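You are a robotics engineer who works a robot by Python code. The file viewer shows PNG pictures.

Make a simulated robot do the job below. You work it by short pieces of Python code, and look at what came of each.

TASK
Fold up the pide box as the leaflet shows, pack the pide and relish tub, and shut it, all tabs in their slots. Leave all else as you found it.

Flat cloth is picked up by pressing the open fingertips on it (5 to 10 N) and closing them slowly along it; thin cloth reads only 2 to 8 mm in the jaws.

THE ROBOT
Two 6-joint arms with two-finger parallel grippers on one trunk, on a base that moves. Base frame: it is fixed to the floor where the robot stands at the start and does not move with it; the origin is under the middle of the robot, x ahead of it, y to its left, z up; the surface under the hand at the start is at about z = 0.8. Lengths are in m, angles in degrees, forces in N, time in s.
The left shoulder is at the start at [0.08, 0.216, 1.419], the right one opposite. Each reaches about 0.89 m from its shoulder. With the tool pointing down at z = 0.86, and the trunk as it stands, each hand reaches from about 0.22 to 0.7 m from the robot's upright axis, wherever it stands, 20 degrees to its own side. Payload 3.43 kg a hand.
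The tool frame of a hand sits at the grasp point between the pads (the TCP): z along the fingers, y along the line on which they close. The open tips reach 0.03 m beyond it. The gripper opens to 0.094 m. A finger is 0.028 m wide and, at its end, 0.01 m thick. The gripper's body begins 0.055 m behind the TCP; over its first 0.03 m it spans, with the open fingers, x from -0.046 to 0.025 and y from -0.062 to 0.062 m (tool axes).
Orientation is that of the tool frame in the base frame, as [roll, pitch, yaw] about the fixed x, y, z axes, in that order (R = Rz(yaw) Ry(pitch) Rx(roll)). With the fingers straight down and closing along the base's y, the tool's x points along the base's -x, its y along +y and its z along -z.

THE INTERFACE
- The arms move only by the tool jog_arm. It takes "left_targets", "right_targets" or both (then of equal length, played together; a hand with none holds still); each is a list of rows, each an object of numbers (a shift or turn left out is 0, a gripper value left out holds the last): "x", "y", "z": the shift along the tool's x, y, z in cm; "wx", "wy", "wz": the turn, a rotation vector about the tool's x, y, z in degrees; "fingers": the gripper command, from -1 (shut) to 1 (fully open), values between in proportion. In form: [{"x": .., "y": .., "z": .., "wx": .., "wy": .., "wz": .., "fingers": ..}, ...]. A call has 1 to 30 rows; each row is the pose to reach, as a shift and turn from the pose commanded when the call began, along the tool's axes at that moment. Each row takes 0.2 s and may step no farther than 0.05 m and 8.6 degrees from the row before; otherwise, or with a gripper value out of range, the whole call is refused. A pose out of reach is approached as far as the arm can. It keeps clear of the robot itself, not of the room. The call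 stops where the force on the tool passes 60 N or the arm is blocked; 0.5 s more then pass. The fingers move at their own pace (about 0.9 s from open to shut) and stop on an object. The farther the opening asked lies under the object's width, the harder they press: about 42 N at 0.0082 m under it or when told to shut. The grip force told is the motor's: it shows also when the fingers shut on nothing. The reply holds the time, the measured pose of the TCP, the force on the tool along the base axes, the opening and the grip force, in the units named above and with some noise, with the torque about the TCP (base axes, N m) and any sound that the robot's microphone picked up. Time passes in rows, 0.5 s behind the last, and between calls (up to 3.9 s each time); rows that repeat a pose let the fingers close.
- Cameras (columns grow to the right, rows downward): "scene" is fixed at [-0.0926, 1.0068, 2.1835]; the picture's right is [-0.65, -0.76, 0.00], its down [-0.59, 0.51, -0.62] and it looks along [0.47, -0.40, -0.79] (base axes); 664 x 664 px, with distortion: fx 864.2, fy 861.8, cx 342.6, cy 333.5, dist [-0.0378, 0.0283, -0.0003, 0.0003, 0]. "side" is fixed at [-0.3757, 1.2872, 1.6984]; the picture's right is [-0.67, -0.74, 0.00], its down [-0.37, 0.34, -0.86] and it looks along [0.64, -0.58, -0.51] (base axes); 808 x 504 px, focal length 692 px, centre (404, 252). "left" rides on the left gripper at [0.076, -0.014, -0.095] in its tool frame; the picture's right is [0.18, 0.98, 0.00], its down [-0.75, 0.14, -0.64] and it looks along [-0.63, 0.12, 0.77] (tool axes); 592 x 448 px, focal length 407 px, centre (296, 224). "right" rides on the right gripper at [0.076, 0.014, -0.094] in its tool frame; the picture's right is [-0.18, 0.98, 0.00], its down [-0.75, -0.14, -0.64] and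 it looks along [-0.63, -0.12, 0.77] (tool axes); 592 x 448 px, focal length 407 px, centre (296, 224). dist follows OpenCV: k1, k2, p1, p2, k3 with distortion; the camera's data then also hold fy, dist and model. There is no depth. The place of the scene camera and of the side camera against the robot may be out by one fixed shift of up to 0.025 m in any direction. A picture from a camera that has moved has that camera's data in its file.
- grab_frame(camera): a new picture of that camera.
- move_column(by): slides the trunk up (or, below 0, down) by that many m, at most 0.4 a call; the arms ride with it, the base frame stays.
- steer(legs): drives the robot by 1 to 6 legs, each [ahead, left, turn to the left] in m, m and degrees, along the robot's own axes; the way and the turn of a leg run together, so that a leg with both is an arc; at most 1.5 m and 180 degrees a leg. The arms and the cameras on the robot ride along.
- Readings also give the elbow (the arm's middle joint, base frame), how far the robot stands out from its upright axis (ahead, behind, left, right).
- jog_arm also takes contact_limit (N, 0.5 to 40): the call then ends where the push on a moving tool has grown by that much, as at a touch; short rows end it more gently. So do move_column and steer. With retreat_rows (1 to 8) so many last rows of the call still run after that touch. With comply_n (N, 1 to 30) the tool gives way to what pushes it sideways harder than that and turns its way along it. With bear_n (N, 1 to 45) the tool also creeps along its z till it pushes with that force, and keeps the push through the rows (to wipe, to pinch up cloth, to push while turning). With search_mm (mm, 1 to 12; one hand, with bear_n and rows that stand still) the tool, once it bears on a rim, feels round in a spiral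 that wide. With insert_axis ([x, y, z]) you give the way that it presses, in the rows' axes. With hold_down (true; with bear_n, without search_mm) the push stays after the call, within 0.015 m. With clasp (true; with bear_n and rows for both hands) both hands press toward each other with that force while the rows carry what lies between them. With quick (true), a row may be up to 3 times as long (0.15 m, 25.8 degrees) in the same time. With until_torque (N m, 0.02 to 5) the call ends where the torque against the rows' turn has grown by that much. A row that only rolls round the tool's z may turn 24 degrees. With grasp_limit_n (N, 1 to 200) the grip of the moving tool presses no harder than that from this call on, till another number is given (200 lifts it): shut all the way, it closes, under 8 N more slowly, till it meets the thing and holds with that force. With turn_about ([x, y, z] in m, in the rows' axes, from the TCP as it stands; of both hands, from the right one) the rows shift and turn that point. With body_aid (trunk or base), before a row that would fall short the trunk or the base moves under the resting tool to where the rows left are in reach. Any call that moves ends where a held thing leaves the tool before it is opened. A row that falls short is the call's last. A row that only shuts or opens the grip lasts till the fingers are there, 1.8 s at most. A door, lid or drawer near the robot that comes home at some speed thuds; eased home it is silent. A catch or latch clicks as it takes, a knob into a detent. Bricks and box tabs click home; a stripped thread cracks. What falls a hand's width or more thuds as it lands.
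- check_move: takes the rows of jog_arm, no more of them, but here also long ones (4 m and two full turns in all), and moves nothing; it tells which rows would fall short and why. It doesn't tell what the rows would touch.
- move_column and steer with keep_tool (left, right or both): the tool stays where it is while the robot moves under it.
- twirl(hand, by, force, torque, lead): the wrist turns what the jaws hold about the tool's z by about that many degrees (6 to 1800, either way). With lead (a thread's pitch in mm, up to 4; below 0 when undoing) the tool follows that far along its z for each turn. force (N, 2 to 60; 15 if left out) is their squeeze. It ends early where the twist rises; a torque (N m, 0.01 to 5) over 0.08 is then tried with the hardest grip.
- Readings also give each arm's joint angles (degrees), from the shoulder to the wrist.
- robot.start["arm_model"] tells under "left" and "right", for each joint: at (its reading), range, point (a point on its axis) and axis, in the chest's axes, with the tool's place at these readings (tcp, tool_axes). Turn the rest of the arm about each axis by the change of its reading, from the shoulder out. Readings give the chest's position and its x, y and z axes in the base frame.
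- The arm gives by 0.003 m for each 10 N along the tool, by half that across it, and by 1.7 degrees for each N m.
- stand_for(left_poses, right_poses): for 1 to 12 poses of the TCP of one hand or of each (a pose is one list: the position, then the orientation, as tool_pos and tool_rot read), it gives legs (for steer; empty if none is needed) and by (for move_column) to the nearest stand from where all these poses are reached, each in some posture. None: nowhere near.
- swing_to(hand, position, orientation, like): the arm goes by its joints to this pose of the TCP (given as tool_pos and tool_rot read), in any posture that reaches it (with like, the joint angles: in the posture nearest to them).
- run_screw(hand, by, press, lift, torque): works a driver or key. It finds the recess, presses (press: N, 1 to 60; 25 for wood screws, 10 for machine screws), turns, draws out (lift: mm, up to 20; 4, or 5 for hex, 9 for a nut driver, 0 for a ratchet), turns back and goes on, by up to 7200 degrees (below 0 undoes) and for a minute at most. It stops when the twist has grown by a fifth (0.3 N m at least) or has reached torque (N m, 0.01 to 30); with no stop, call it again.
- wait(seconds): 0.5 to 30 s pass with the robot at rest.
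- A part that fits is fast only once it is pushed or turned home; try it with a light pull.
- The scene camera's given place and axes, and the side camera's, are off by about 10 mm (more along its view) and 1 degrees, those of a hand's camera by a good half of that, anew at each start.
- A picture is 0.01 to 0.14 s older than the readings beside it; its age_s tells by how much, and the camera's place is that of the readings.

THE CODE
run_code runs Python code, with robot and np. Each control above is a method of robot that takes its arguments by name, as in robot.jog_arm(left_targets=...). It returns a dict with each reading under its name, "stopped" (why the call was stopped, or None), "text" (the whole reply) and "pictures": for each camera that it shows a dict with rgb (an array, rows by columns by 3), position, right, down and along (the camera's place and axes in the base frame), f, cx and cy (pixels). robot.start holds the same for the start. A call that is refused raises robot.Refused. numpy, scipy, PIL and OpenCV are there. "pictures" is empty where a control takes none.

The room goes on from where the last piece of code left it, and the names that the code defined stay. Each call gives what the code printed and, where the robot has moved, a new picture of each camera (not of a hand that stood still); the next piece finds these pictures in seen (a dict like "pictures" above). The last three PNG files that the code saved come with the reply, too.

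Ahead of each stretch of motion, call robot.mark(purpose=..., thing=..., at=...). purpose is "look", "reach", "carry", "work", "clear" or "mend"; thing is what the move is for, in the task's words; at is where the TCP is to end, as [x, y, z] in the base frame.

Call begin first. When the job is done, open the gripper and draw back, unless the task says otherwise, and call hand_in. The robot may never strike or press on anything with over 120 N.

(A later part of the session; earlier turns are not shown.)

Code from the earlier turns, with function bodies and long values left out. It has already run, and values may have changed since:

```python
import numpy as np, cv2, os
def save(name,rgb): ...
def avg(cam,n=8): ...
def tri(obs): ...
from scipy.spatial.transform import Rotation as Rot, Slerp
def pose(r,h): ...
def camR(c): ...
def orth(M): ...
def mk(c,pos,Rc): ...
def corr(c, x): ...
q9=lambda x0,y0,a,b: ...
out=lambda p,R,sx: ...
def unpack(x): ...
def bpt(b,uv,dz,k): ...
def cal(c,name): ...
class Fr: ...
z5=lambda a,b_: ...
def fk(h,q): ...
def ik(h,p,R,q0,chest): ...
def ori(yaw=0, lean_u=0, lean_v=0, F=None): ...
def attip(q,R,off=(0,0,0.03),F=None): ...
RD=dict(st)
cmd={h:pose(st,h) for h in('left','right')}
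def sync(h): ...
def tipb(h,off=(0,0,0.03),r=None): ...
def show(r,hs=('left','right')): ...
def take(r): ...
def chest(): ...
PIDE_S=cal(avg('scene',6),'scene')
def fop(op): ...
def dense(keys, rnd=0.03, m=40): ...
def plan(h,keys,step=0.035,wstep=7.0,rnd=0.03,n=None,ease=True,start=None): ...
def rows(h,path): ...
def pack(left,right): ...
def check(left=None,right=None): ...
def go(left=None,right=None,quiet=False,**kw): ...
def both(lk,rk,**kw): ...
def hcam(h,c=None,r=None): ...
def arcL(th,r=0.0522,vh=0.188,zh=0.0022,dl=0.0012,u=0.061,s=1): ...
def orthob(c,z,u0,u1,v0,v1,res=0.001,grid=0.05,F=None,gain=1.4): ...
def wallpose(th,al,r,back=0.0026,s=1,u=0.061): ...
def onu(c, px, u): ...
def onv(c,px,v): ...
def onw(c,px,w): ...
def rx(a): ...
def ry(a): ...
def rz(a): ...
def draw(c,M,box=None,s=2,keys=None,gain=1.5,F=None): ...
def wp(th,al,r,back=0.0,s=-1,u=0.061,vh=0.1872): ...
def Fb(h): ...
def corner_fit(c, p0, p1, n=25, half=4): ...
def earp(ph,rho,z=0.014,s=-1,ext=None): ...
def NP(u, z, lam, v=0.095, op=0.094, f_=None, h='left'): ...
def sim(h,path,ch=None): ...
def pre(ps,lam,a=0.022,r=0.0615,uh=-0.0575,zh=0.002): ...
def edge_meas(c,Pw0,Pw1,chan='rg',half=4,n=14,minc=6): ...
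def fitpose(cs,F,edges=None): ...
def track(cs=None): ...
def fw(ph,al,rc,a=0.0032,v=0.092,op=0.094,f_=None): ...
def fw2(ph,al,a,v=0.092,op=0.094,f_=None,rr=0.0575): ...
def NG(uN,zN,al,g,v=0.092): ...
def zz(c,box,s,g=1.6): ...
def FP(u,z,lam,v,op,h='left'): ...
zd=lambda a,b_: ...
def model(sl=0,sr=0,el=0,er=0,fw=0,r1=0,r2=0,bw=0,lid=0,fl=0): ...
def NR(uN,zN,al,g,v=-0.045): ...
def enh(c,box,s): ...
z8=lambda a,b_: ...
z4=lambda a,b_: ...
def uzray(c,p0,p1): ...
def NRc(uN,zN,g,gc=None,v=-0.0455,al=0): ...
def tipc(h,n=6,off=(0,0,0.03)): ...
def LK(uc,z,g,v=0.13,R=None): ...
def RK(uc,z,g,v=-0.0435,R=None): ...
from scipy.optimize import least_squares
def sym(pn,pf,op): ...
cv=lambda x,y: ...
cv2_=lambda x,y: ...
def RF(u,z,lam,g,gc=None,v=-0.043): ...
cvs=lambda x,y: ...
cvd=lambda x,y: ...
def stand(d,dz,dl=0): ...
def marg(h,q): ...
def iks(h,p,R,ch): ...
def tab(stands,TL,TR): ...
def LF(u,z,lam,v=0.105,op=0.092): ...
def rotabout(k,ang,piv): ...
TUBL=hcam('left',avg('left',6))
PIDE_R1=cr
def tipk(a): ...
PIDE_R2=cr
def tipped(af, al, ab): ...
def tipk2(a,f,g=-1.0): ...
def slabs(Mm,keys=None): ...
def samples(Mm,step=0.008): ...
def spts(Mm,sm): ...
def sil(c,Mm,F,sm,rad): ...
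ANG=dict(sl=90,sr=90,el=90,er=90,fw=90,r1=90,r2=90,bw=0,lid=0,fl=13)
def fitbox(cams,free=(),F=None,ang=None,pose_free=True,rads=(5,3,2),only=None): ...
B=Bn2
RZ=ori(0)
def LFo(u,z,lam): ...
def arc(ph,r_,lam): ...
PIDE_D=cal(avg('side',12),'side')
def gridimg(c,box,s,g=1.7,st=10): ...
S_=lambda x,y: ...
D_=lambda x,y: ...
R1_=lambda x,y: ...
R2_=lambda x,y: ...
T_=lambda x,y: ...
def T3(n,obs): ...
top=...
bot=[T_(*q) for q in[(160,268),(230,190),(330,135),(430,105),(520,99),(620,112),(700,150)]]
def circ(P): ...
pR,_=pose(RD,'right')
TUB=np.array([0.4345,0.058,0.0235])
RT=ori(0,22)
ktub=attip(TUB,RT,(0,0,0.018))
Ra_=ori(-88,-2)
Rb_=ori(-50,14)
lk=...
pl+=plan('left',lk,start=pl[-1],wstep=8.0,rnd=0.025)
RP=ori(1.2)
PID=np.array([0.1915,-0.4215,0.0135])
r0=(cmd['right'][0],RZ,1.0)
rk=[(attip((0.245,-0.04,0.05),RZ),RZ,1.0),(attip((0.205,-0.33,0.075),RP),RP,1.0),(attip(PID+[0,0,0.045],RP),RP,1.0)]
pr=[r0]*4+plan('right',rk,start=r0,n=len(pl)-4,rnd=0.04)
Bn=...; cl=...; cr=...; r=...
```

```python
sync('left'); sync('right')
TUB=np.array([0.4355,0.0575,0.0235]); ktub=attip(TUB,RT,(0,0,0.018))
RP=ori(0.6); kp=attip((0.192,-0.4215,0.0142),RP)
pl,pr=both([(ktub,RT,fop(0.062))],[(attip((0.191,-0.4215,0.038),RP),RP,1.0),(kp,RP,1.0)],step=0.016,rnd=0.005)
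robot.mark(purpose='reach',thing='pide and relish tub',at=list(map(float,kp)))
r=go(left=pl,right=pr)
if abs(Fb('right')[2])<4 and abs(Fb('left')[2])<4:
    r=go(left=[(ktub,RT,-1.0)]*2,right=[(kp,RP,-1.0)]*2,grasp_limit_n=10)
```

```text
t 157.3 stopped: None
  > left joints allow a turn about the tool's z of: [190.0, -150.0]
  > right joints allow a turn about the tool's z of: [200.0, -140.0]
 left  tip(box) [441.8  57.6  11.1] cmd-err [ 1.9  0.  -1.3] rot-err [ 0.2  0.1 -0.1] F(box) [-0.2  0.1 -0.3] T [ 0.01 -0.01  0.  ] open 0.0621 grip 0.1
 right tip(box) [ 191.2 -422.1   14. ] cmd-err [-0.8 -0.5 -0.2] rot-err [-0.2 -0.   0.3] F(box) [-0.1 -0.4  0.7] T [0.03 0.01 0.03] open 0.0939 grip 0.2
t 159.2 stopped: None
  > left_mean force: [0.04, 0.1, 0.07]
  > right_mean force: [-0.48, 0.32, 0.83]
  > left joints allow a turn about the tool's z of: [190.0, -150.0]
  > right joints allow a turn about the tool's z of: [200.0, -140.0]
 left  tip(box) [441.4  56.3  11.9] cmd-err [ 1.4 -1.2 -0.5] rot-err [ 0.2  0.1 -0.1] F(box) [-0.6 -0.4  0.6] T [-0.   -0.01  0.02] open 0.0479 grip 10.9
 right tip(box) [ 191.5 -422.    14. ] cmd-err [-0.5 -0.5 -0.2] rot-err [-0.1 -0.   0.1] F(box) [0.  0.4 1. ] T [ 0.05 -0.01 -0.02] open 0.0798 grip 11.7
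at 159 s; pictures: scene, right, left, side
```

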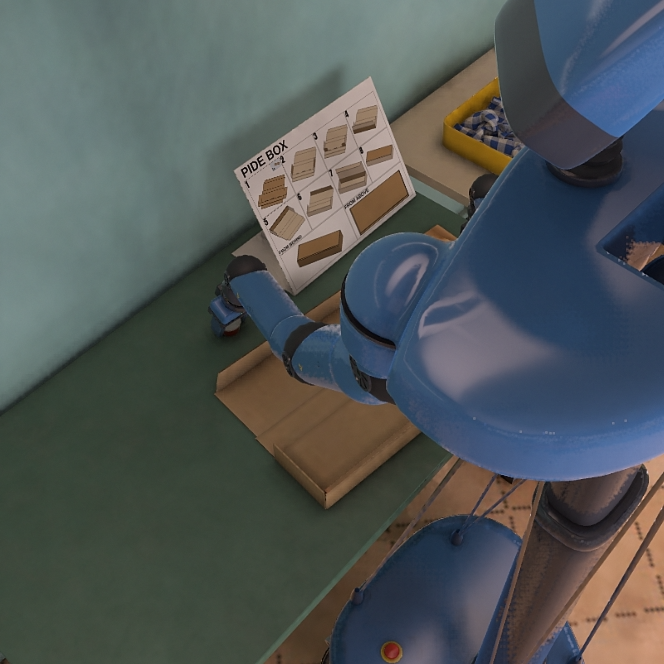

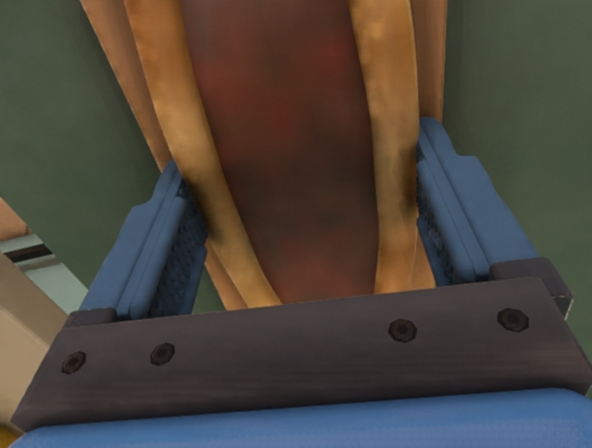

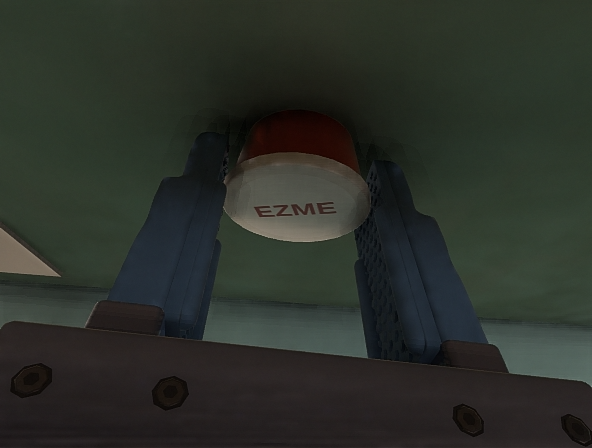

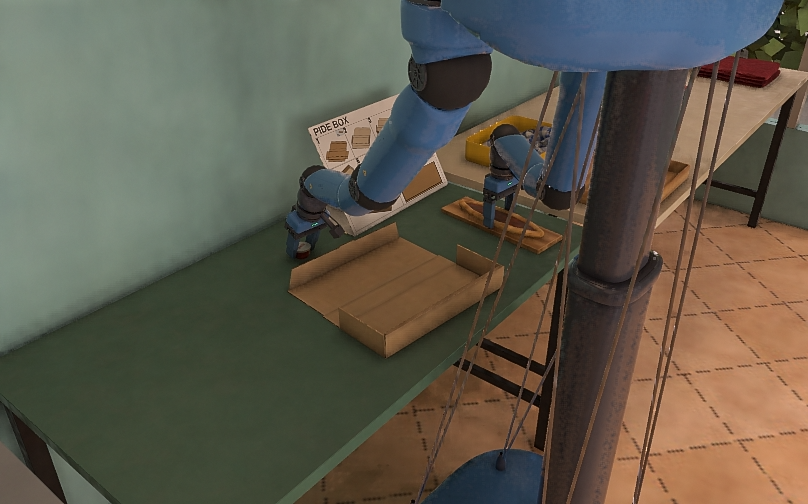

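```python
pL0,RL0=cmd['left']; pR0,RR0=cmd['right']
B=Bn; ANG['fl']=89; LY=ori(-90); RY=ori(90); RZ=ori(0)
def yawed(R,a): return Rot.from_euler('z',a,degrees=True).as_matrix()@R
RTP=ori(-90,0,-22); RPP=ori(90.3)
OT=(0,0,0.0175)
up=np.array([0,0,1.0])
lk=[(pL0+up*0.088+B.R@[-0.012,0.003,0],yawed(RL0,-4),-1.0),(attip((0.26,0.115,0.115),yawed(RL0,-48),OT),yawed(RL0,-48),-1.0),
    (attip((0.10,0.145,0.10),RTP,OT),RTP,-1.0),(attip((0.085,0.146,0.042),RTP,OT),RTP,-1.0)]
rk=[(pR0+up*0.066,yawed(RR0,3),-1.0),(attip((0.082,-0.040,0.084),RPP),RPP,-1.0),(attip((0.079,-0.033,0.024),RPP),RPP,-1.0)]
pl,pr=both(lk,rk,step=0.03,wstep=6.5,rnd=0.03)
print(len(pl))
for a,b_ in zip(pl,pr): print(np.round(B.b(a[0]+a[1]@np.array(OT))*1000),np.round(B.b(b_[0]+b_[1][:,2]*0.03)*1000))
r=check(left=pl,right=pr)
```

```text
19
[437.  57.  38.] [ 193. -420.   28.]
[434.  58.  67.] [ 192. -420.   57.]
[428.  60.  96.] [ 188. -405.   78.]
[407.  66. 112.] [ 180. -378.   81.]
[383.  74. 113.] [ 173. -351.   81.]
[359.  82. 113.] [ 165. -324.   81.]
[335.  90. 114.] [ 157. -297.   81.]
[311.  98. 114.] [ 149. -271.   82.]
[287. 106. 115.] [ 141. -244.   82.]
[263. 113. 114.] [ 133. -217.   82.]
[238. 119. 113.] [ 126. -190.   83.]
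[214. 123. 111.] [ 118. -163.   83.]
[190. 128. 108.] [ 110. -136.   83.]
[165. 132. 106.] [ 102. -109.   83.]
[141. 137. 104.] [ 94. -83.  84.]
[116. 142. 100.] [ 87. -56.  82.]
[ 96. 145.  80.] [ 81. -38.  62.]
[ 88. 146.  52.] [ 79. -34.  34.]
[ 85. 146.  42.] [ 79. -33.  24.]
every row is in reach
at 159 s; pictures: scene, side
```

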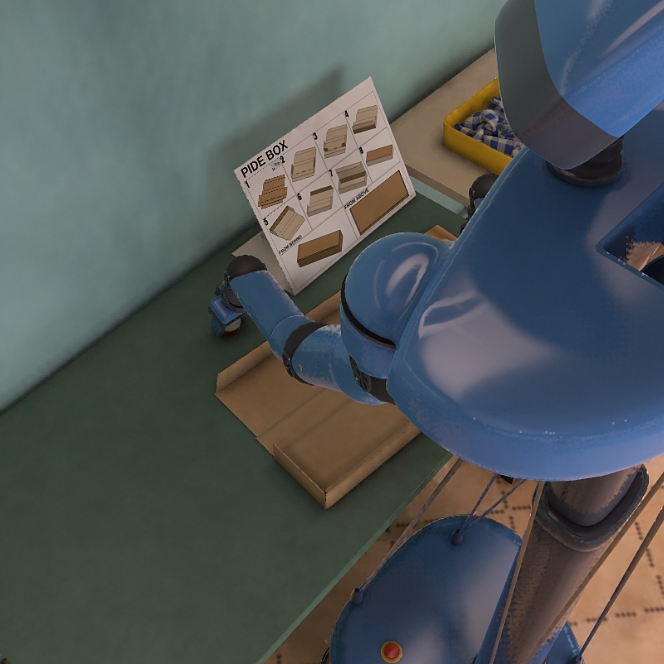

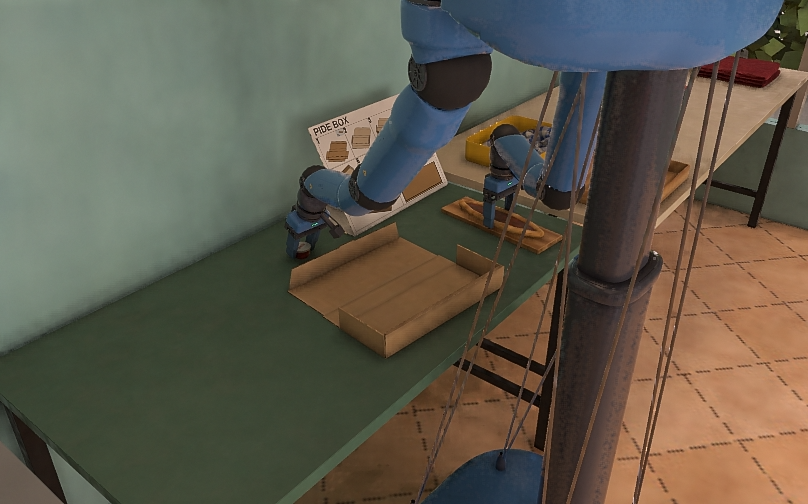

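```python
pl,pr=both([(pL0+up*0.07+B.R@[-0.006,0.001,0],yawed(RL0,-2),-1.0)],[(pR0+up*0.055+B.R@[-0.001,0.004,0],yawed(RR0,1),-1.0)],step=0.022)
robot.mark(purpose='carry',thing='pide and relish tub',at=list(map(float,attip((0.079,-0.033,0.006),RPP))))
r=go(left=pl,right=pr)
cd=cal(avg('side',6),'side'); save('a.png',zz(cd,(430,150,590,290),8,1.6))
```

```text
t 160.8 stopped: None
  > left joints allow a turn about the tool's z of: [180.0, -150.0]
  > right joints allow a turn about the tool's z of: [200.0, -140.0]
 left  tip(box) [438.8  56.6  78.4] cmd-err [ 0.6 -0.8 -4. ] rot-err [-0.  -0.1  0. ] F(box) [ 1.  -0.5 -0.7] T [ 0.01 -0.   -0.02] open 0.0479 grip 10.9
 right tip(box) [ 191.2 -417.6   69.3] cmd-err [-0.4 -1.2  0.1] rot-err [-0.1 -0.   0.1] F(box) [-0.3 -0.3 -1.9] T [ 0.01  0.02 -0.01] open 0.0798 grip 11.7
at 161 s; pictures: scene, right, left, side, a.png
```

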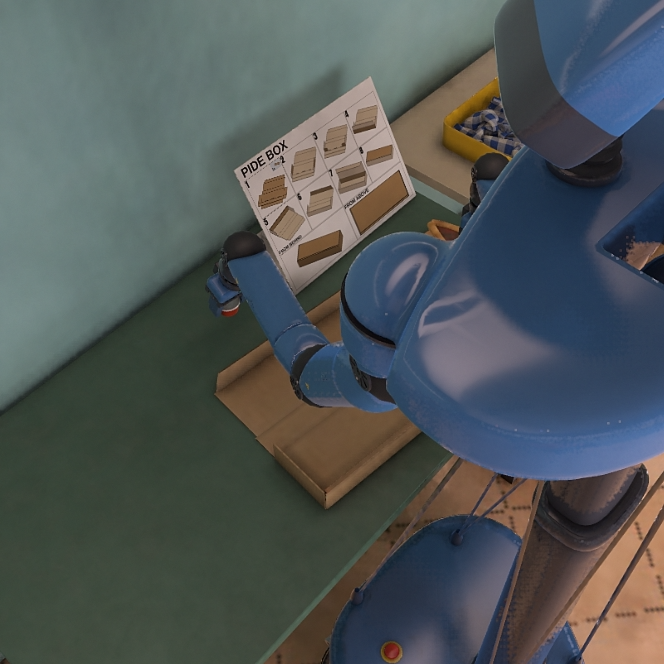

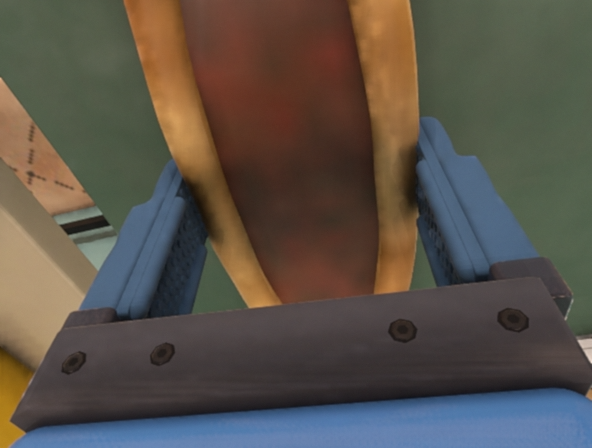

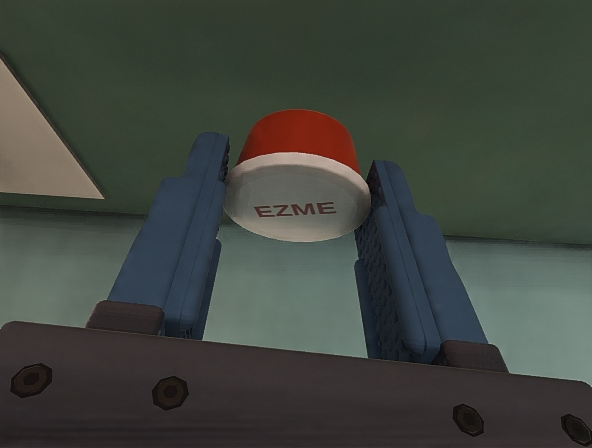

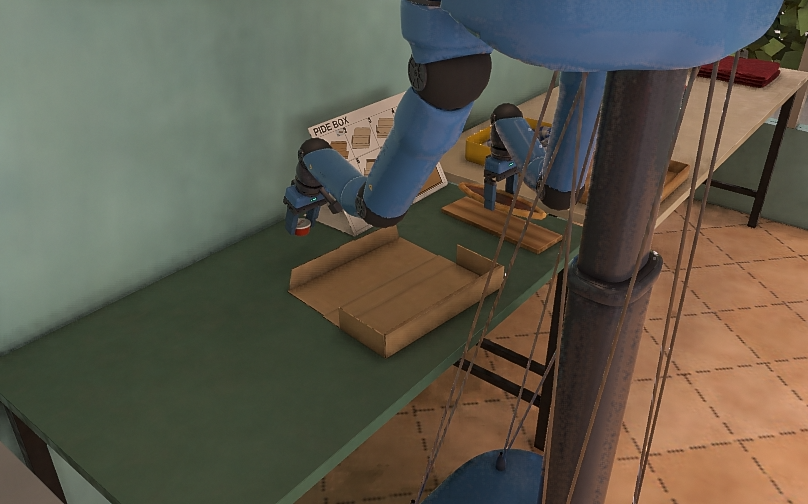

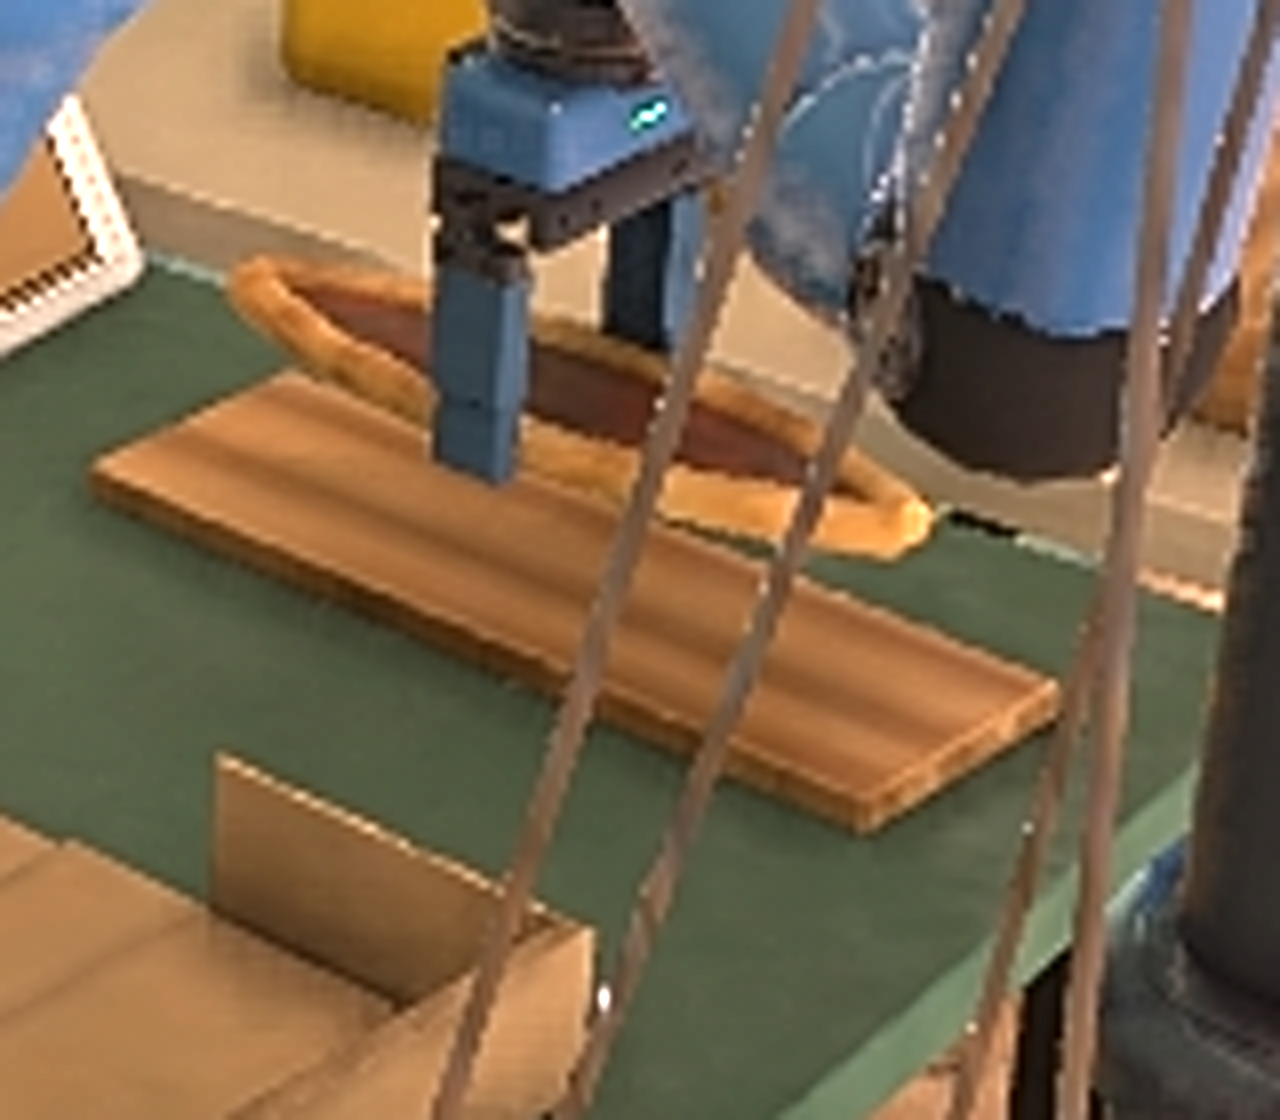

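```python
lk=[(attip((0.405,0.066,0.112),yawed(RL0,-10),OT),yawed(RL0,-10),-1.0),(attip((0.26,0.115,0.115),yawed(RL0,-48),OT),yawed(RL0,-48),-1.0),
    (attip((0.092,0.146,0.10),RTP,OT),RTP,-1.0),(attip((0.085,0.147,0.040),RTP,OT),RTP,-1.0)]
rk=[(attip((0.182,-0.385,0.084),yawed(RR0,8)),yawed(RR0,8),-1.0),(attip((0.080,-0.031,0.088),RPP),RPP,-1.0),(attip((0.079,-0.032,0.022),RPP),RPP,-1.0)]
pl,pr=both(lk,rk,step=0.028,wstep=6.5,rnd=0.02)
for a,b_ in list(zip(pl,pr))[-6:]: print(np.round(B.b(a[0]+a[1]@np.array(OT))*1000),np.round(B.b(b_[0]+b_[1][:,2]*0.03)*1000))
r=check(left=pl,right=pr)
if 'every row' in r['text']:
    r=go(left=pl,right=pr)
    cl=hcam('left',avg('left',4)); cr=hcam('right',avg('right',4)); cd=cal(avg('side',6),'side'); cs=cal(avg('scene',6),'scene')
    M=model(**ANG); ks=['front','sideL','sideR','rim','bottom']
    save('a.png',np.hstack([draw(cl,M,None,1.6,keys=ks),draw(cr,M,None,1.6,keys=ks)]))
    save('b.png',zz(cd,(300,200,520,365),6,1.6))
```

```text
[146. 136. 105.] [ 97. -90.  87.]
[122. 140. 103.] [ 89. -63.  88.]
[ 98. 145.  97.] [ 82. -38.  84.]
[ 89. 146.  74.] [ 80. -31.  59.]
[ 86. 147.  49.] [ 79. -32.  32.]
[ 85. 147.  40.] [ 79. -32.  22.]
every row is in reach
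t 164.9 stopped: None
  > left joints allow a turn about the tool's z of: [70.0, -260.0]
  > right joints allow a turn about the tool's z of: [220.0, -120.0]
 left  tip(box) [ 86.5 142.2  26.7] cmd-err [ 1.4 -0.1 -1.7] rot-err [ 0.  -0.1  0.2] F(box) [-0.1  0.6 -0.6] T [ 0.03 -0.    0.05] open 0.0479 grip 10.7
 right tip(box) [ 79.4 -32.4  19.9] cmd-err [ 0.4 -0.3 -2.1] rot-err [-0.2  0.1  0.1] F(box) [ 0.3  0.1 -2.4] T [0.01 0.01 0.  ] open 0.0798 grip 11.5
at 165 s; pictures: scene, right, left, side, a.png, b.png
```

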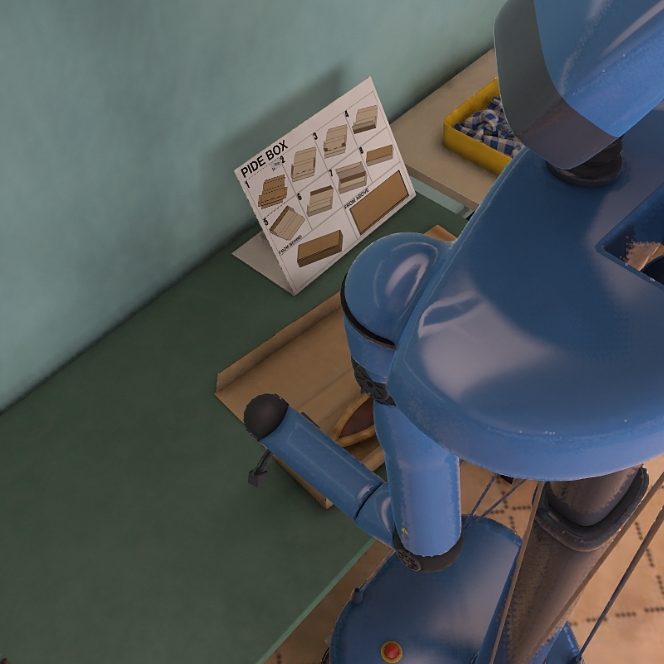

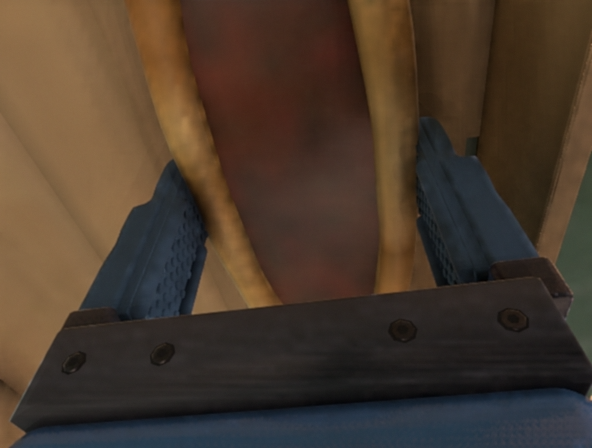

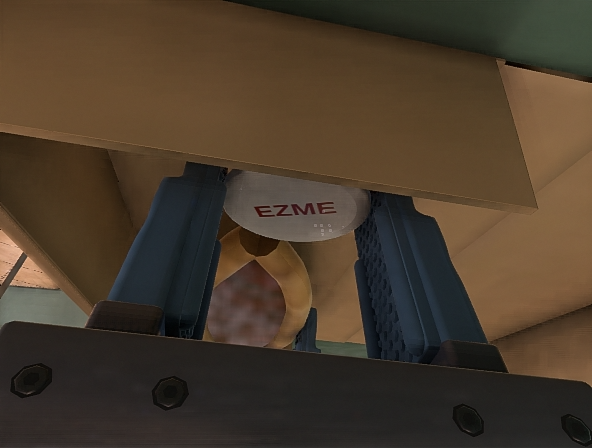

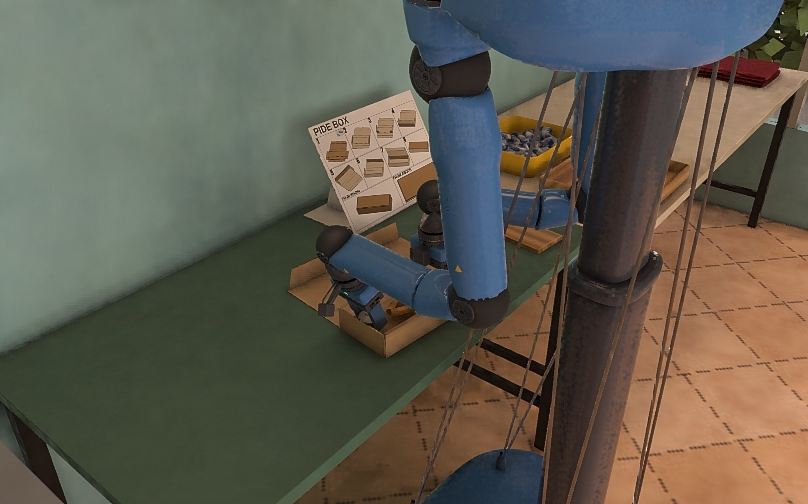

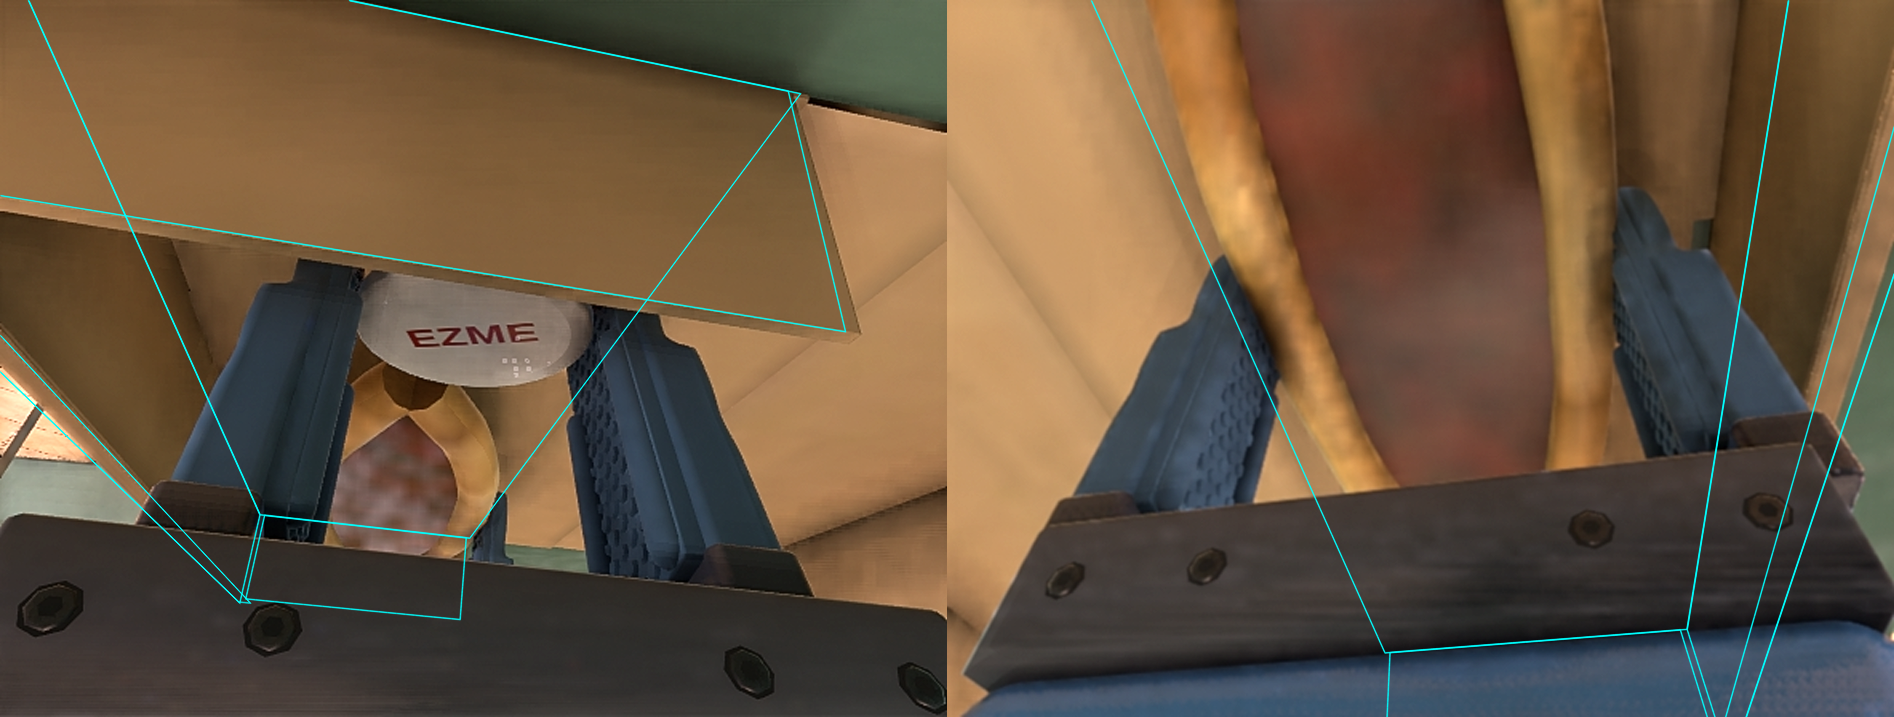

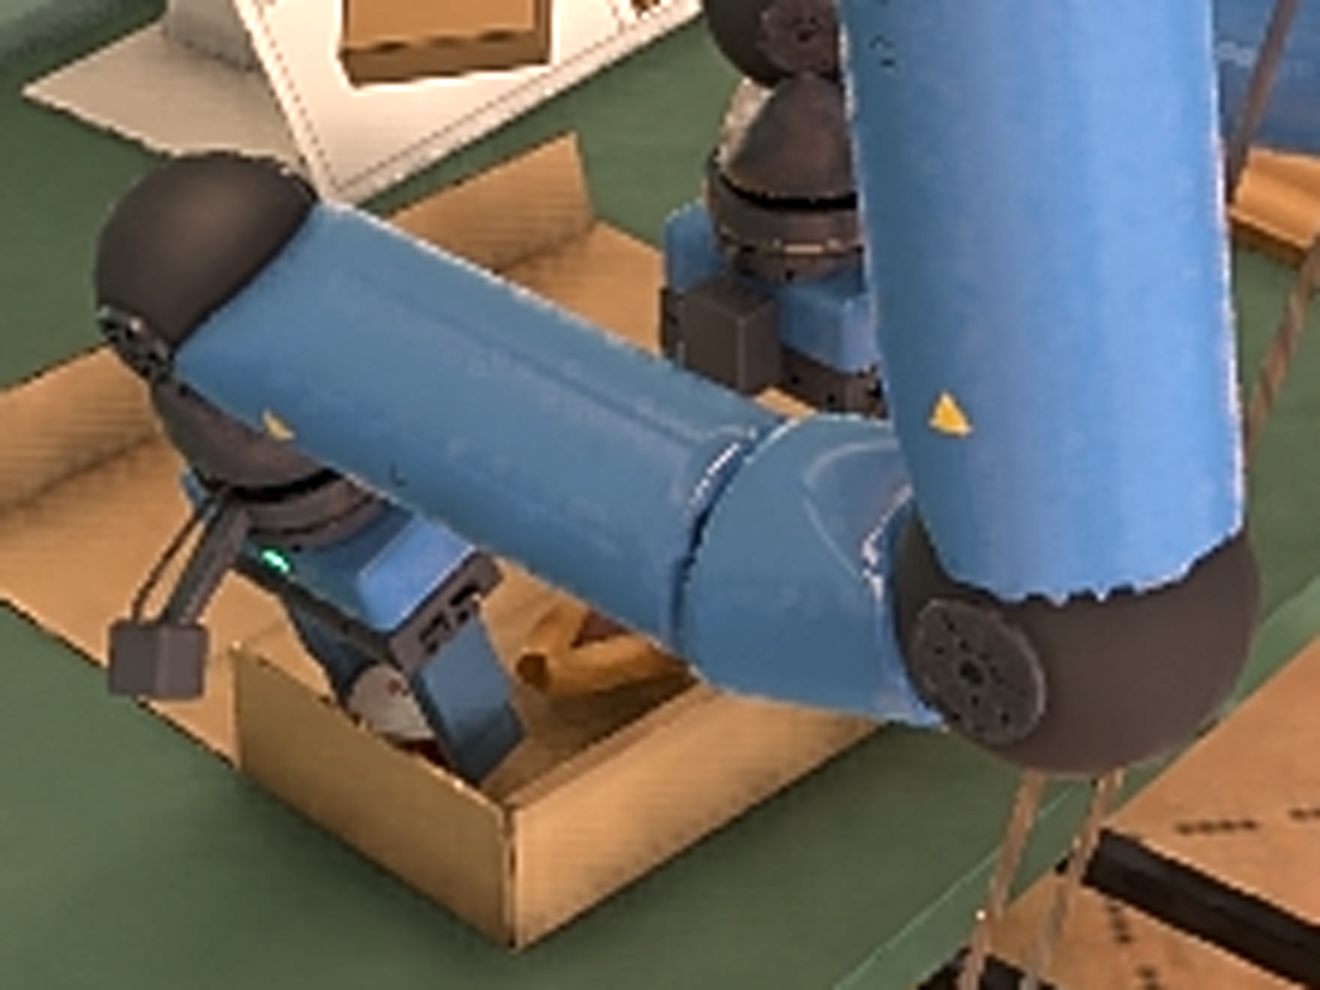

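```python
sync('left'); sync('right')
pL0,RL0=cmd['left']; pR0,RR0=cmd['right']
pl=[(pL0-up*d,RL0,-1.0) for d in (0.005,0.010,0.0128,0.0133)]; pr=[(pR0-up*d,RR0,-1.0) for d in (0.006,0.011,0.014,0.0146)]
r=go(left=pl,right=pr)
if Fb('right')[2]>-1.2:
    robot.mark(purpose='clear',thing='pide and relish tub',at=list(map(float,pr[-1][0])))
    r=go(left=[(pl[-1][0],RL0,fop(0.066))]*2,right=[(pr[-1][0],RR0,1.0)]*2)
```

```text
t 165.7 stopped: None
  > left joints allow a turn about the tool's z of: [70.0, -260.0]
  > right joints allow a turn about the tool's z of: [220.0, -120.0]
 left  tip(box) [ 85.7 141.3  14.5] cmd-err [-0.7 -0.9  1.1] rot-err [0. 0. 0.] F(box) [-0.8 -0.1  3.1] T [ 0.01 -0.02  0.03] open 0.0479 grip 10.6
 right tip(box) [ 78.8 -33.3   5. ] cmd-err [-0.5 -1.  -0.3] rot-err [-0.   0.1 -0.1] F(box) [ 0.8 -0.4 -1.9] T [0.01 0.02 0.01] open 0.0798 grip 11.9
at 166 s; pictures: scene, right, left, side
```

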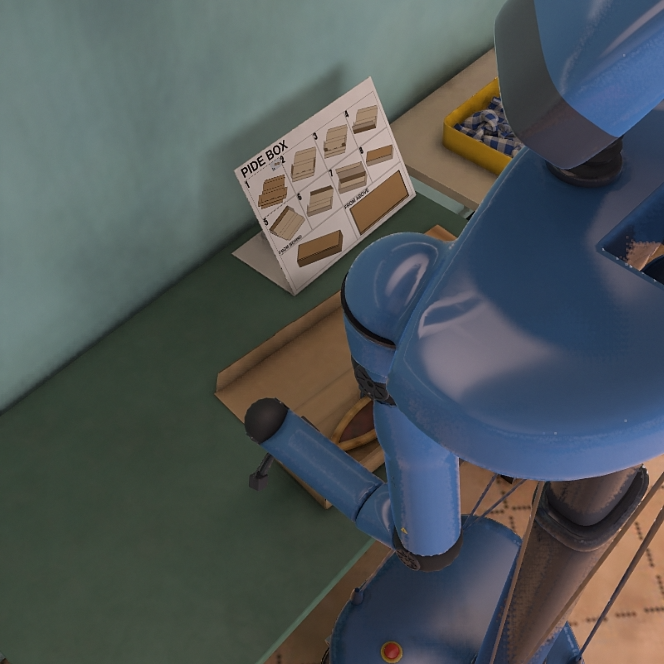

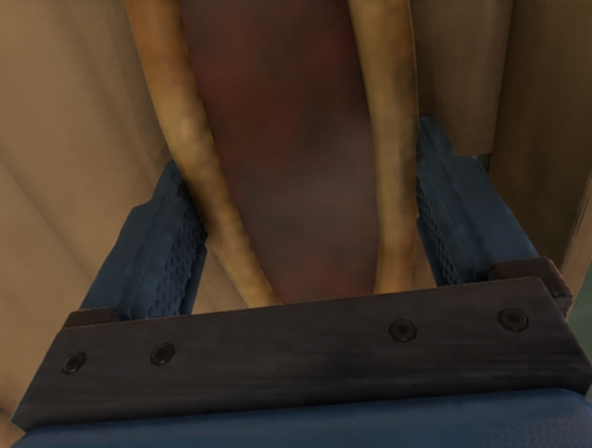

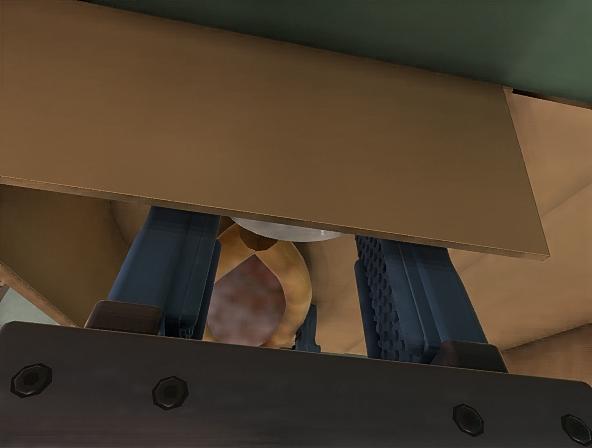

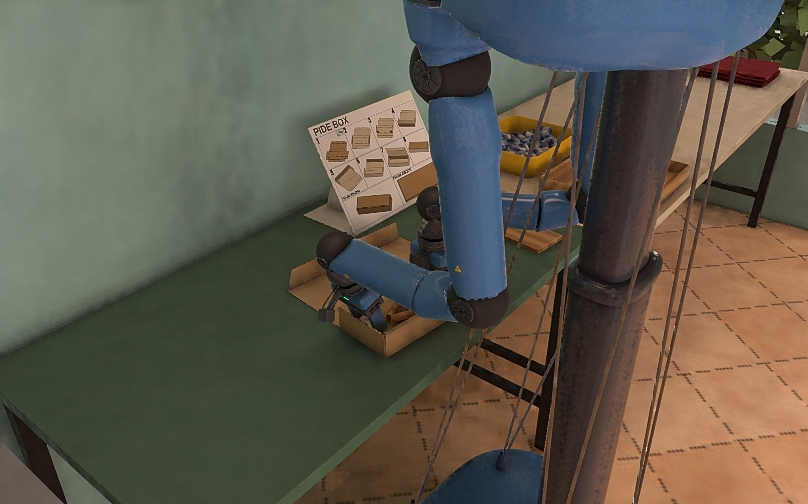

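```python
pL0,RL0=cmd['left']; pR0,RR0=cmd['right']
pr=[(pR0-up*0.0012,RR0,-1.0),(pR0-up*0.0012,RR0,-1.0),(pR0-up*0.0008,RR0,1.0),(pR0-up*0.0003,RR0,1.0)]
l1=(pL0+up*0.001,RL0,fop(0.066))
R2=ori(-90,2); vF=0.085
lk=[(l1[0]-RL0[:,2]*0.03+up*0.04,ori(-90,0,-17),fop(0.066)),(attip((0.325,vF,0.088),R2),R2,fop(0.04)),(attip((0.3305,vF,0.055),R2),R2,fop(0.036)),(attip((0.3305,vF,0.013),R2),R2,fop(0.034))]
pl=[l1,l1,l1]+plan('left',lk,start=l1,step=0.034,rnd=0.025)
for a in pl: print(np.round(B.b(a[0]+a[1][:,2]*0.03)*1000),round((a[2]+1)*47))
r=check(left=pl,right=pr)
if 'every row' in r['text']:
    robot.mark(purpose='reach',thing='lid flap of the pide box',at=list(map(float,pl[-1][0])))
    r=go(left=pl,right=pr)
    cl=hcam('left',avg('left',4)); cd=cal(avg('side',6),'side'); cs=cal(avg('scene',6),'scene')
    Bn,A_=fitbox([cs,cd,cl],('fl',))
    save('a.png',draw(cl,model(**A_),None,2,keys=['flap','lid'],F=Bn))
    save('b.png',np.hstack([zz(cd,(280,200,520,365),4.5,1.6)[:742],zz(cs,(200,330,440,520),4,1.6)[:742]]))
```

```text
[ 86. 142.  14.] 66
[ 86. 142.  14.] 66
[ 86. 142.  14.] 66
[ 86. 145.  30.] 66
[ 87. 152.  61.] 66
[106. 150.  82.] 64
[137. 141.  83.] 61
[167. 132.  83.] 57
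[197. 123.  84.] 54
[228. 114.  85.] 51
[258. 105.  86.] 47
[289.  96.  87.] 44
[319.  87.  84.] 40
[330.  85.  56.] 36
[330.  85.  24.] 35
[330.  85.  13.] 34
every row is in reach
t 170.2 stopped: None
  > left joints allow a turn about the tool's z of: [90.0, -240.0]
  > right joints allow a turn about the tool's z of: [220.0, -120.0]
 left  tip(box) [329.3  83.6  12.7] cmd-err [-1.2 -1.3 -0.3] rot-err [-0.3  0.1 -0.4] F(box) [-0.1 -0.7 -0.9] T [-0.02  0.04  0.02] open 0.0358 grip 0.0
 right tip(box) [ 80.  -32.    5.1] cmd-err [0.5 0.4 0.1] rot-err [ 0.  -0.2  0.1] F(box) [ 0.6 -0.4  0.5] T [ 0.    0.02 -0.02] open 0.0937 grip 0.1
fit [-1.600e-01 -5.000e-02 -7.000e-02  8.882e+01] ('fl',) [113, 151, 11] rms 0.36
at 170 s; pictures: scene, right, left, side, a.png
```

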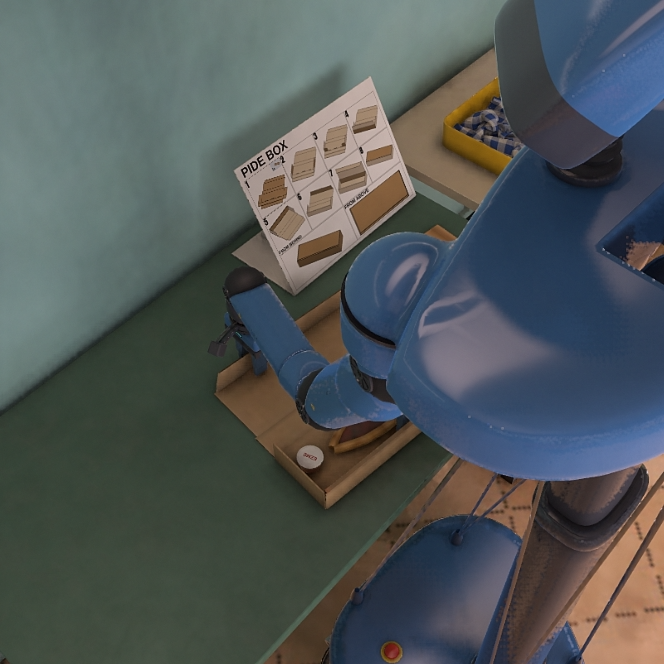

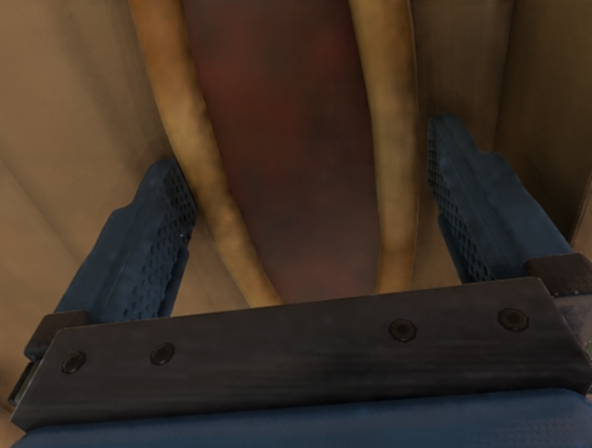

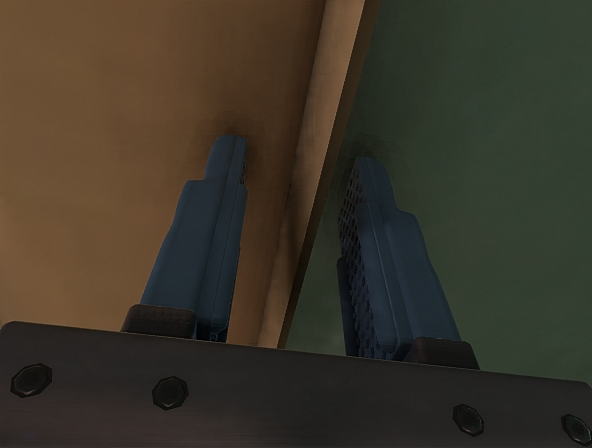

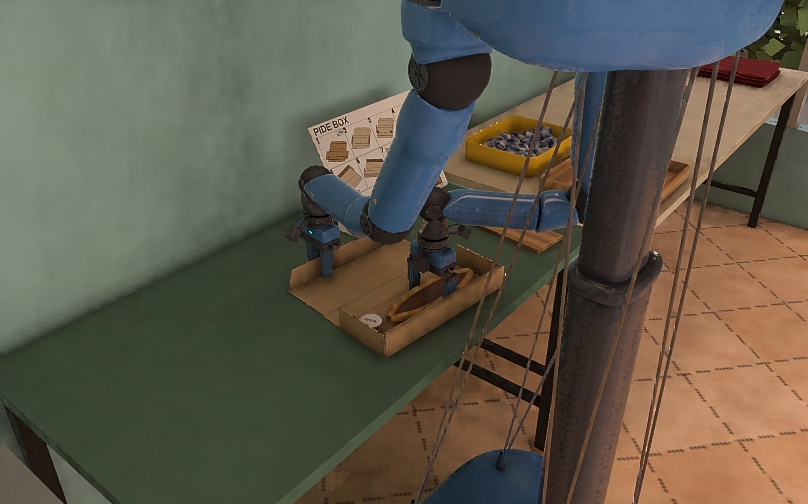

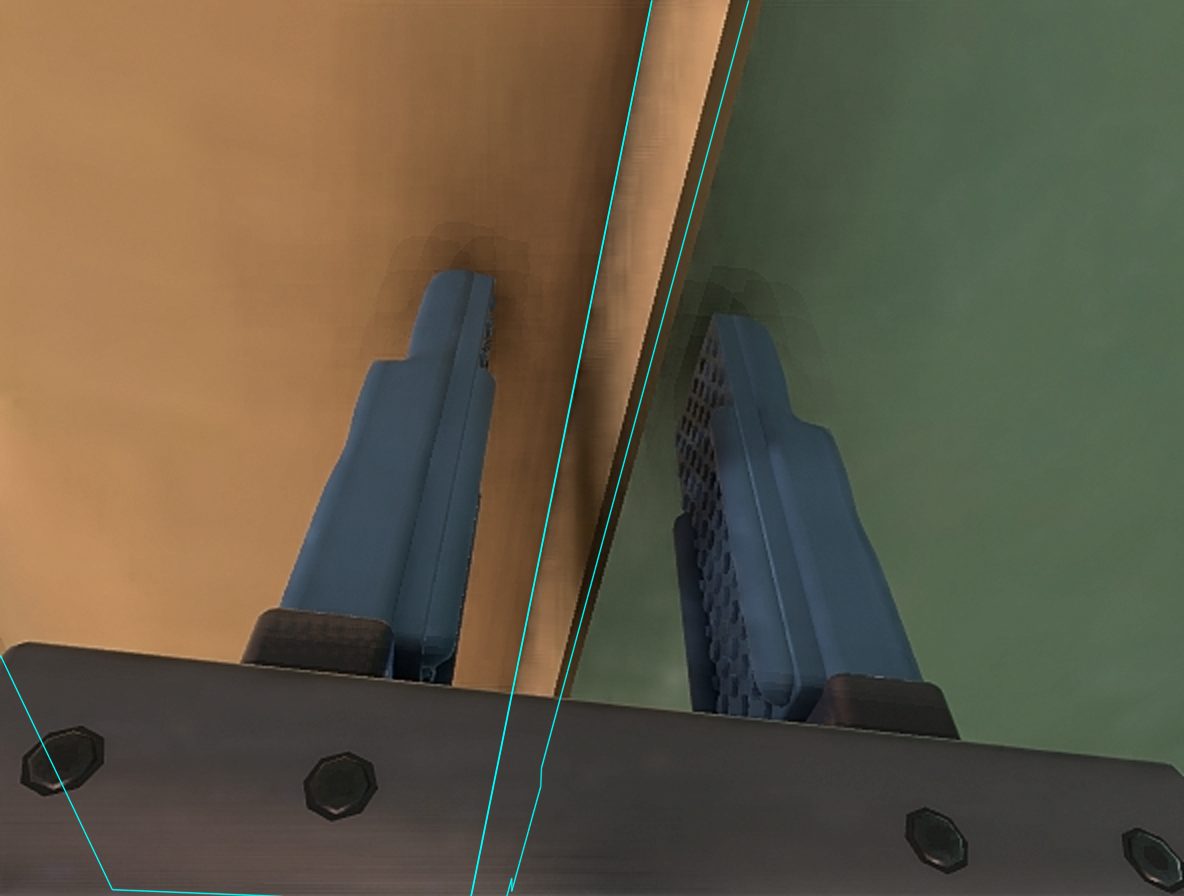

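```python
B=Bn; LY=ori(-90); RY=ori(90); RZ=ori(0); ANG.update(A_)
kr=(cmd['right'][0]-up*0.0025,cmd['right'][1],1.0)
robot.mark(purpose='work',thing='hold the tray of the pide box down',at=list(map(float,kr[0])))
r=go(right=[kr]*4,bear_n=24,hold_down=True)
eo=pose(RD,'left')[0]-cmd['left'][0]; print(eo@B.R)
pa=attip((0.3292,0.084,0.012),LY)
def lidk(a,g=-1.0):
    k=rotabout((pa,LY,g),-a,(0.1395,0,0.002)); return (k[0]-eo,k[1],g)
pl=[lidk(0,fop(0.02)),lidk(0),lidk(0)]
robot.mark(purpose='work',thing='back wall and lid of the pide box (fold up)',at=list(map(float,lidk(19)[0])))
r=go(left=pl,grasp_limit_n=25)
if RD['left_opening']<0.009 and np.linalg.norm(Fb('left'))<8:
    r=go(left=[lidk(a) for a in (1.5,5,10,15,18,19)])
    cd=cal(avg('side',6),'side'); cs=cal(avg('scene',6),'scene')
    Bn,A_=fitbox([cs,cd],('bw','lid','fl'),ang=dict(ANG,bw=17,lid=2))
    save('b.png',draw(cd,model(**A_),(270,190,510,365),6,keys=['front','sideL','sideR','lid','flap','back'],F=Bn))
```

```text
t 171.9 stopped: None
  > left_mean force: [0.13, -0.1, 0.19]
  > right_mean force: [-1.66, -4.69, 24.1]
  > right_still pressing with: 24
  > right joints allow a turn about the tool's z of: [220.0, -120.0]
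 left  tip(box) [326.9  85.5  14. ] cmd-err [-3.5  0.1  1. ] rot-err [ 0.   0.2 -0.6] F(box) [ 0.6 -0.3 -0.2] T [ 0.01  0.01 -0.03] open 0.034 grip 0.1
 right tip(box) [ 79.2 -31.5   4.7] cmd-err [-0.5  0.7  2.2] rot-err [ 0.  -0.1  0.2] F(box) [-1.3 -4.5 24.4] T [-0.07  0.31  0.05] open 0.0937 grip 0.2
[-3.50742199e-03  5.63824873e-05  1.01827519e-03]
t 173.4 stopped: None
  > left_mean force: [-2.16, 1.52, 1.92]
  > right_mean force: [-0.57, -5.09, 23.36]
  > right_still pressing with: 24
  > left joints allow a turn about the tool's z of: [90.0, -240.0]
 left  tip(box) [331.8  82.8  11.2] cmd-err [-0.8 -1.1  0.2] rot-err [-0.1  0.1 -0. ] F(box) [-1.6  2.   2.2] T [-0.03  0.11  0.1 ] open 0.0067 grip 34.2
 right tip(box) [ 79.2 -31.5   4.7] cmd-err [0. 0. 0.] rot-err [0. 0. 0.] F(box) [-1.  -4.7 23.3] T [-0.05  0.33 -0.01] open 0.0937 grip 0.1
t 174.9 stopped: None
  > right_still pressing with: 24
  > left joints allow a turn about the tool's z of: [90.0, -240.0]
 left  tip(box) [318.   82.1  70.6] cmd-err [-0.8 -1.7 -1.6] rot-err [-0.2  0.5 -0. ] F(box) [-2.4 -0.8 -3. ] T [-0.07  0.11  0.  ] open 0.0067 grip 33.8
 right tip(box) [ 79.3 -31.5   4.7] cmd-err [ 0.1 -0.   0. ] rot-err [0. 0. 0.] F(box) [-2.3 -4.1 23.1] T [-0.12  0.29  0.  ] open 0.0937 grip 0.3
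fit [-1.000e-01  1.700e-01 -5.000e-02  1.071e+01  1.087e+01  8.466e+01] ('bw', 'lid', 'fl') [93, 141] rms 0.34
at 175 s; pictures: scene, left, side, b.png
```

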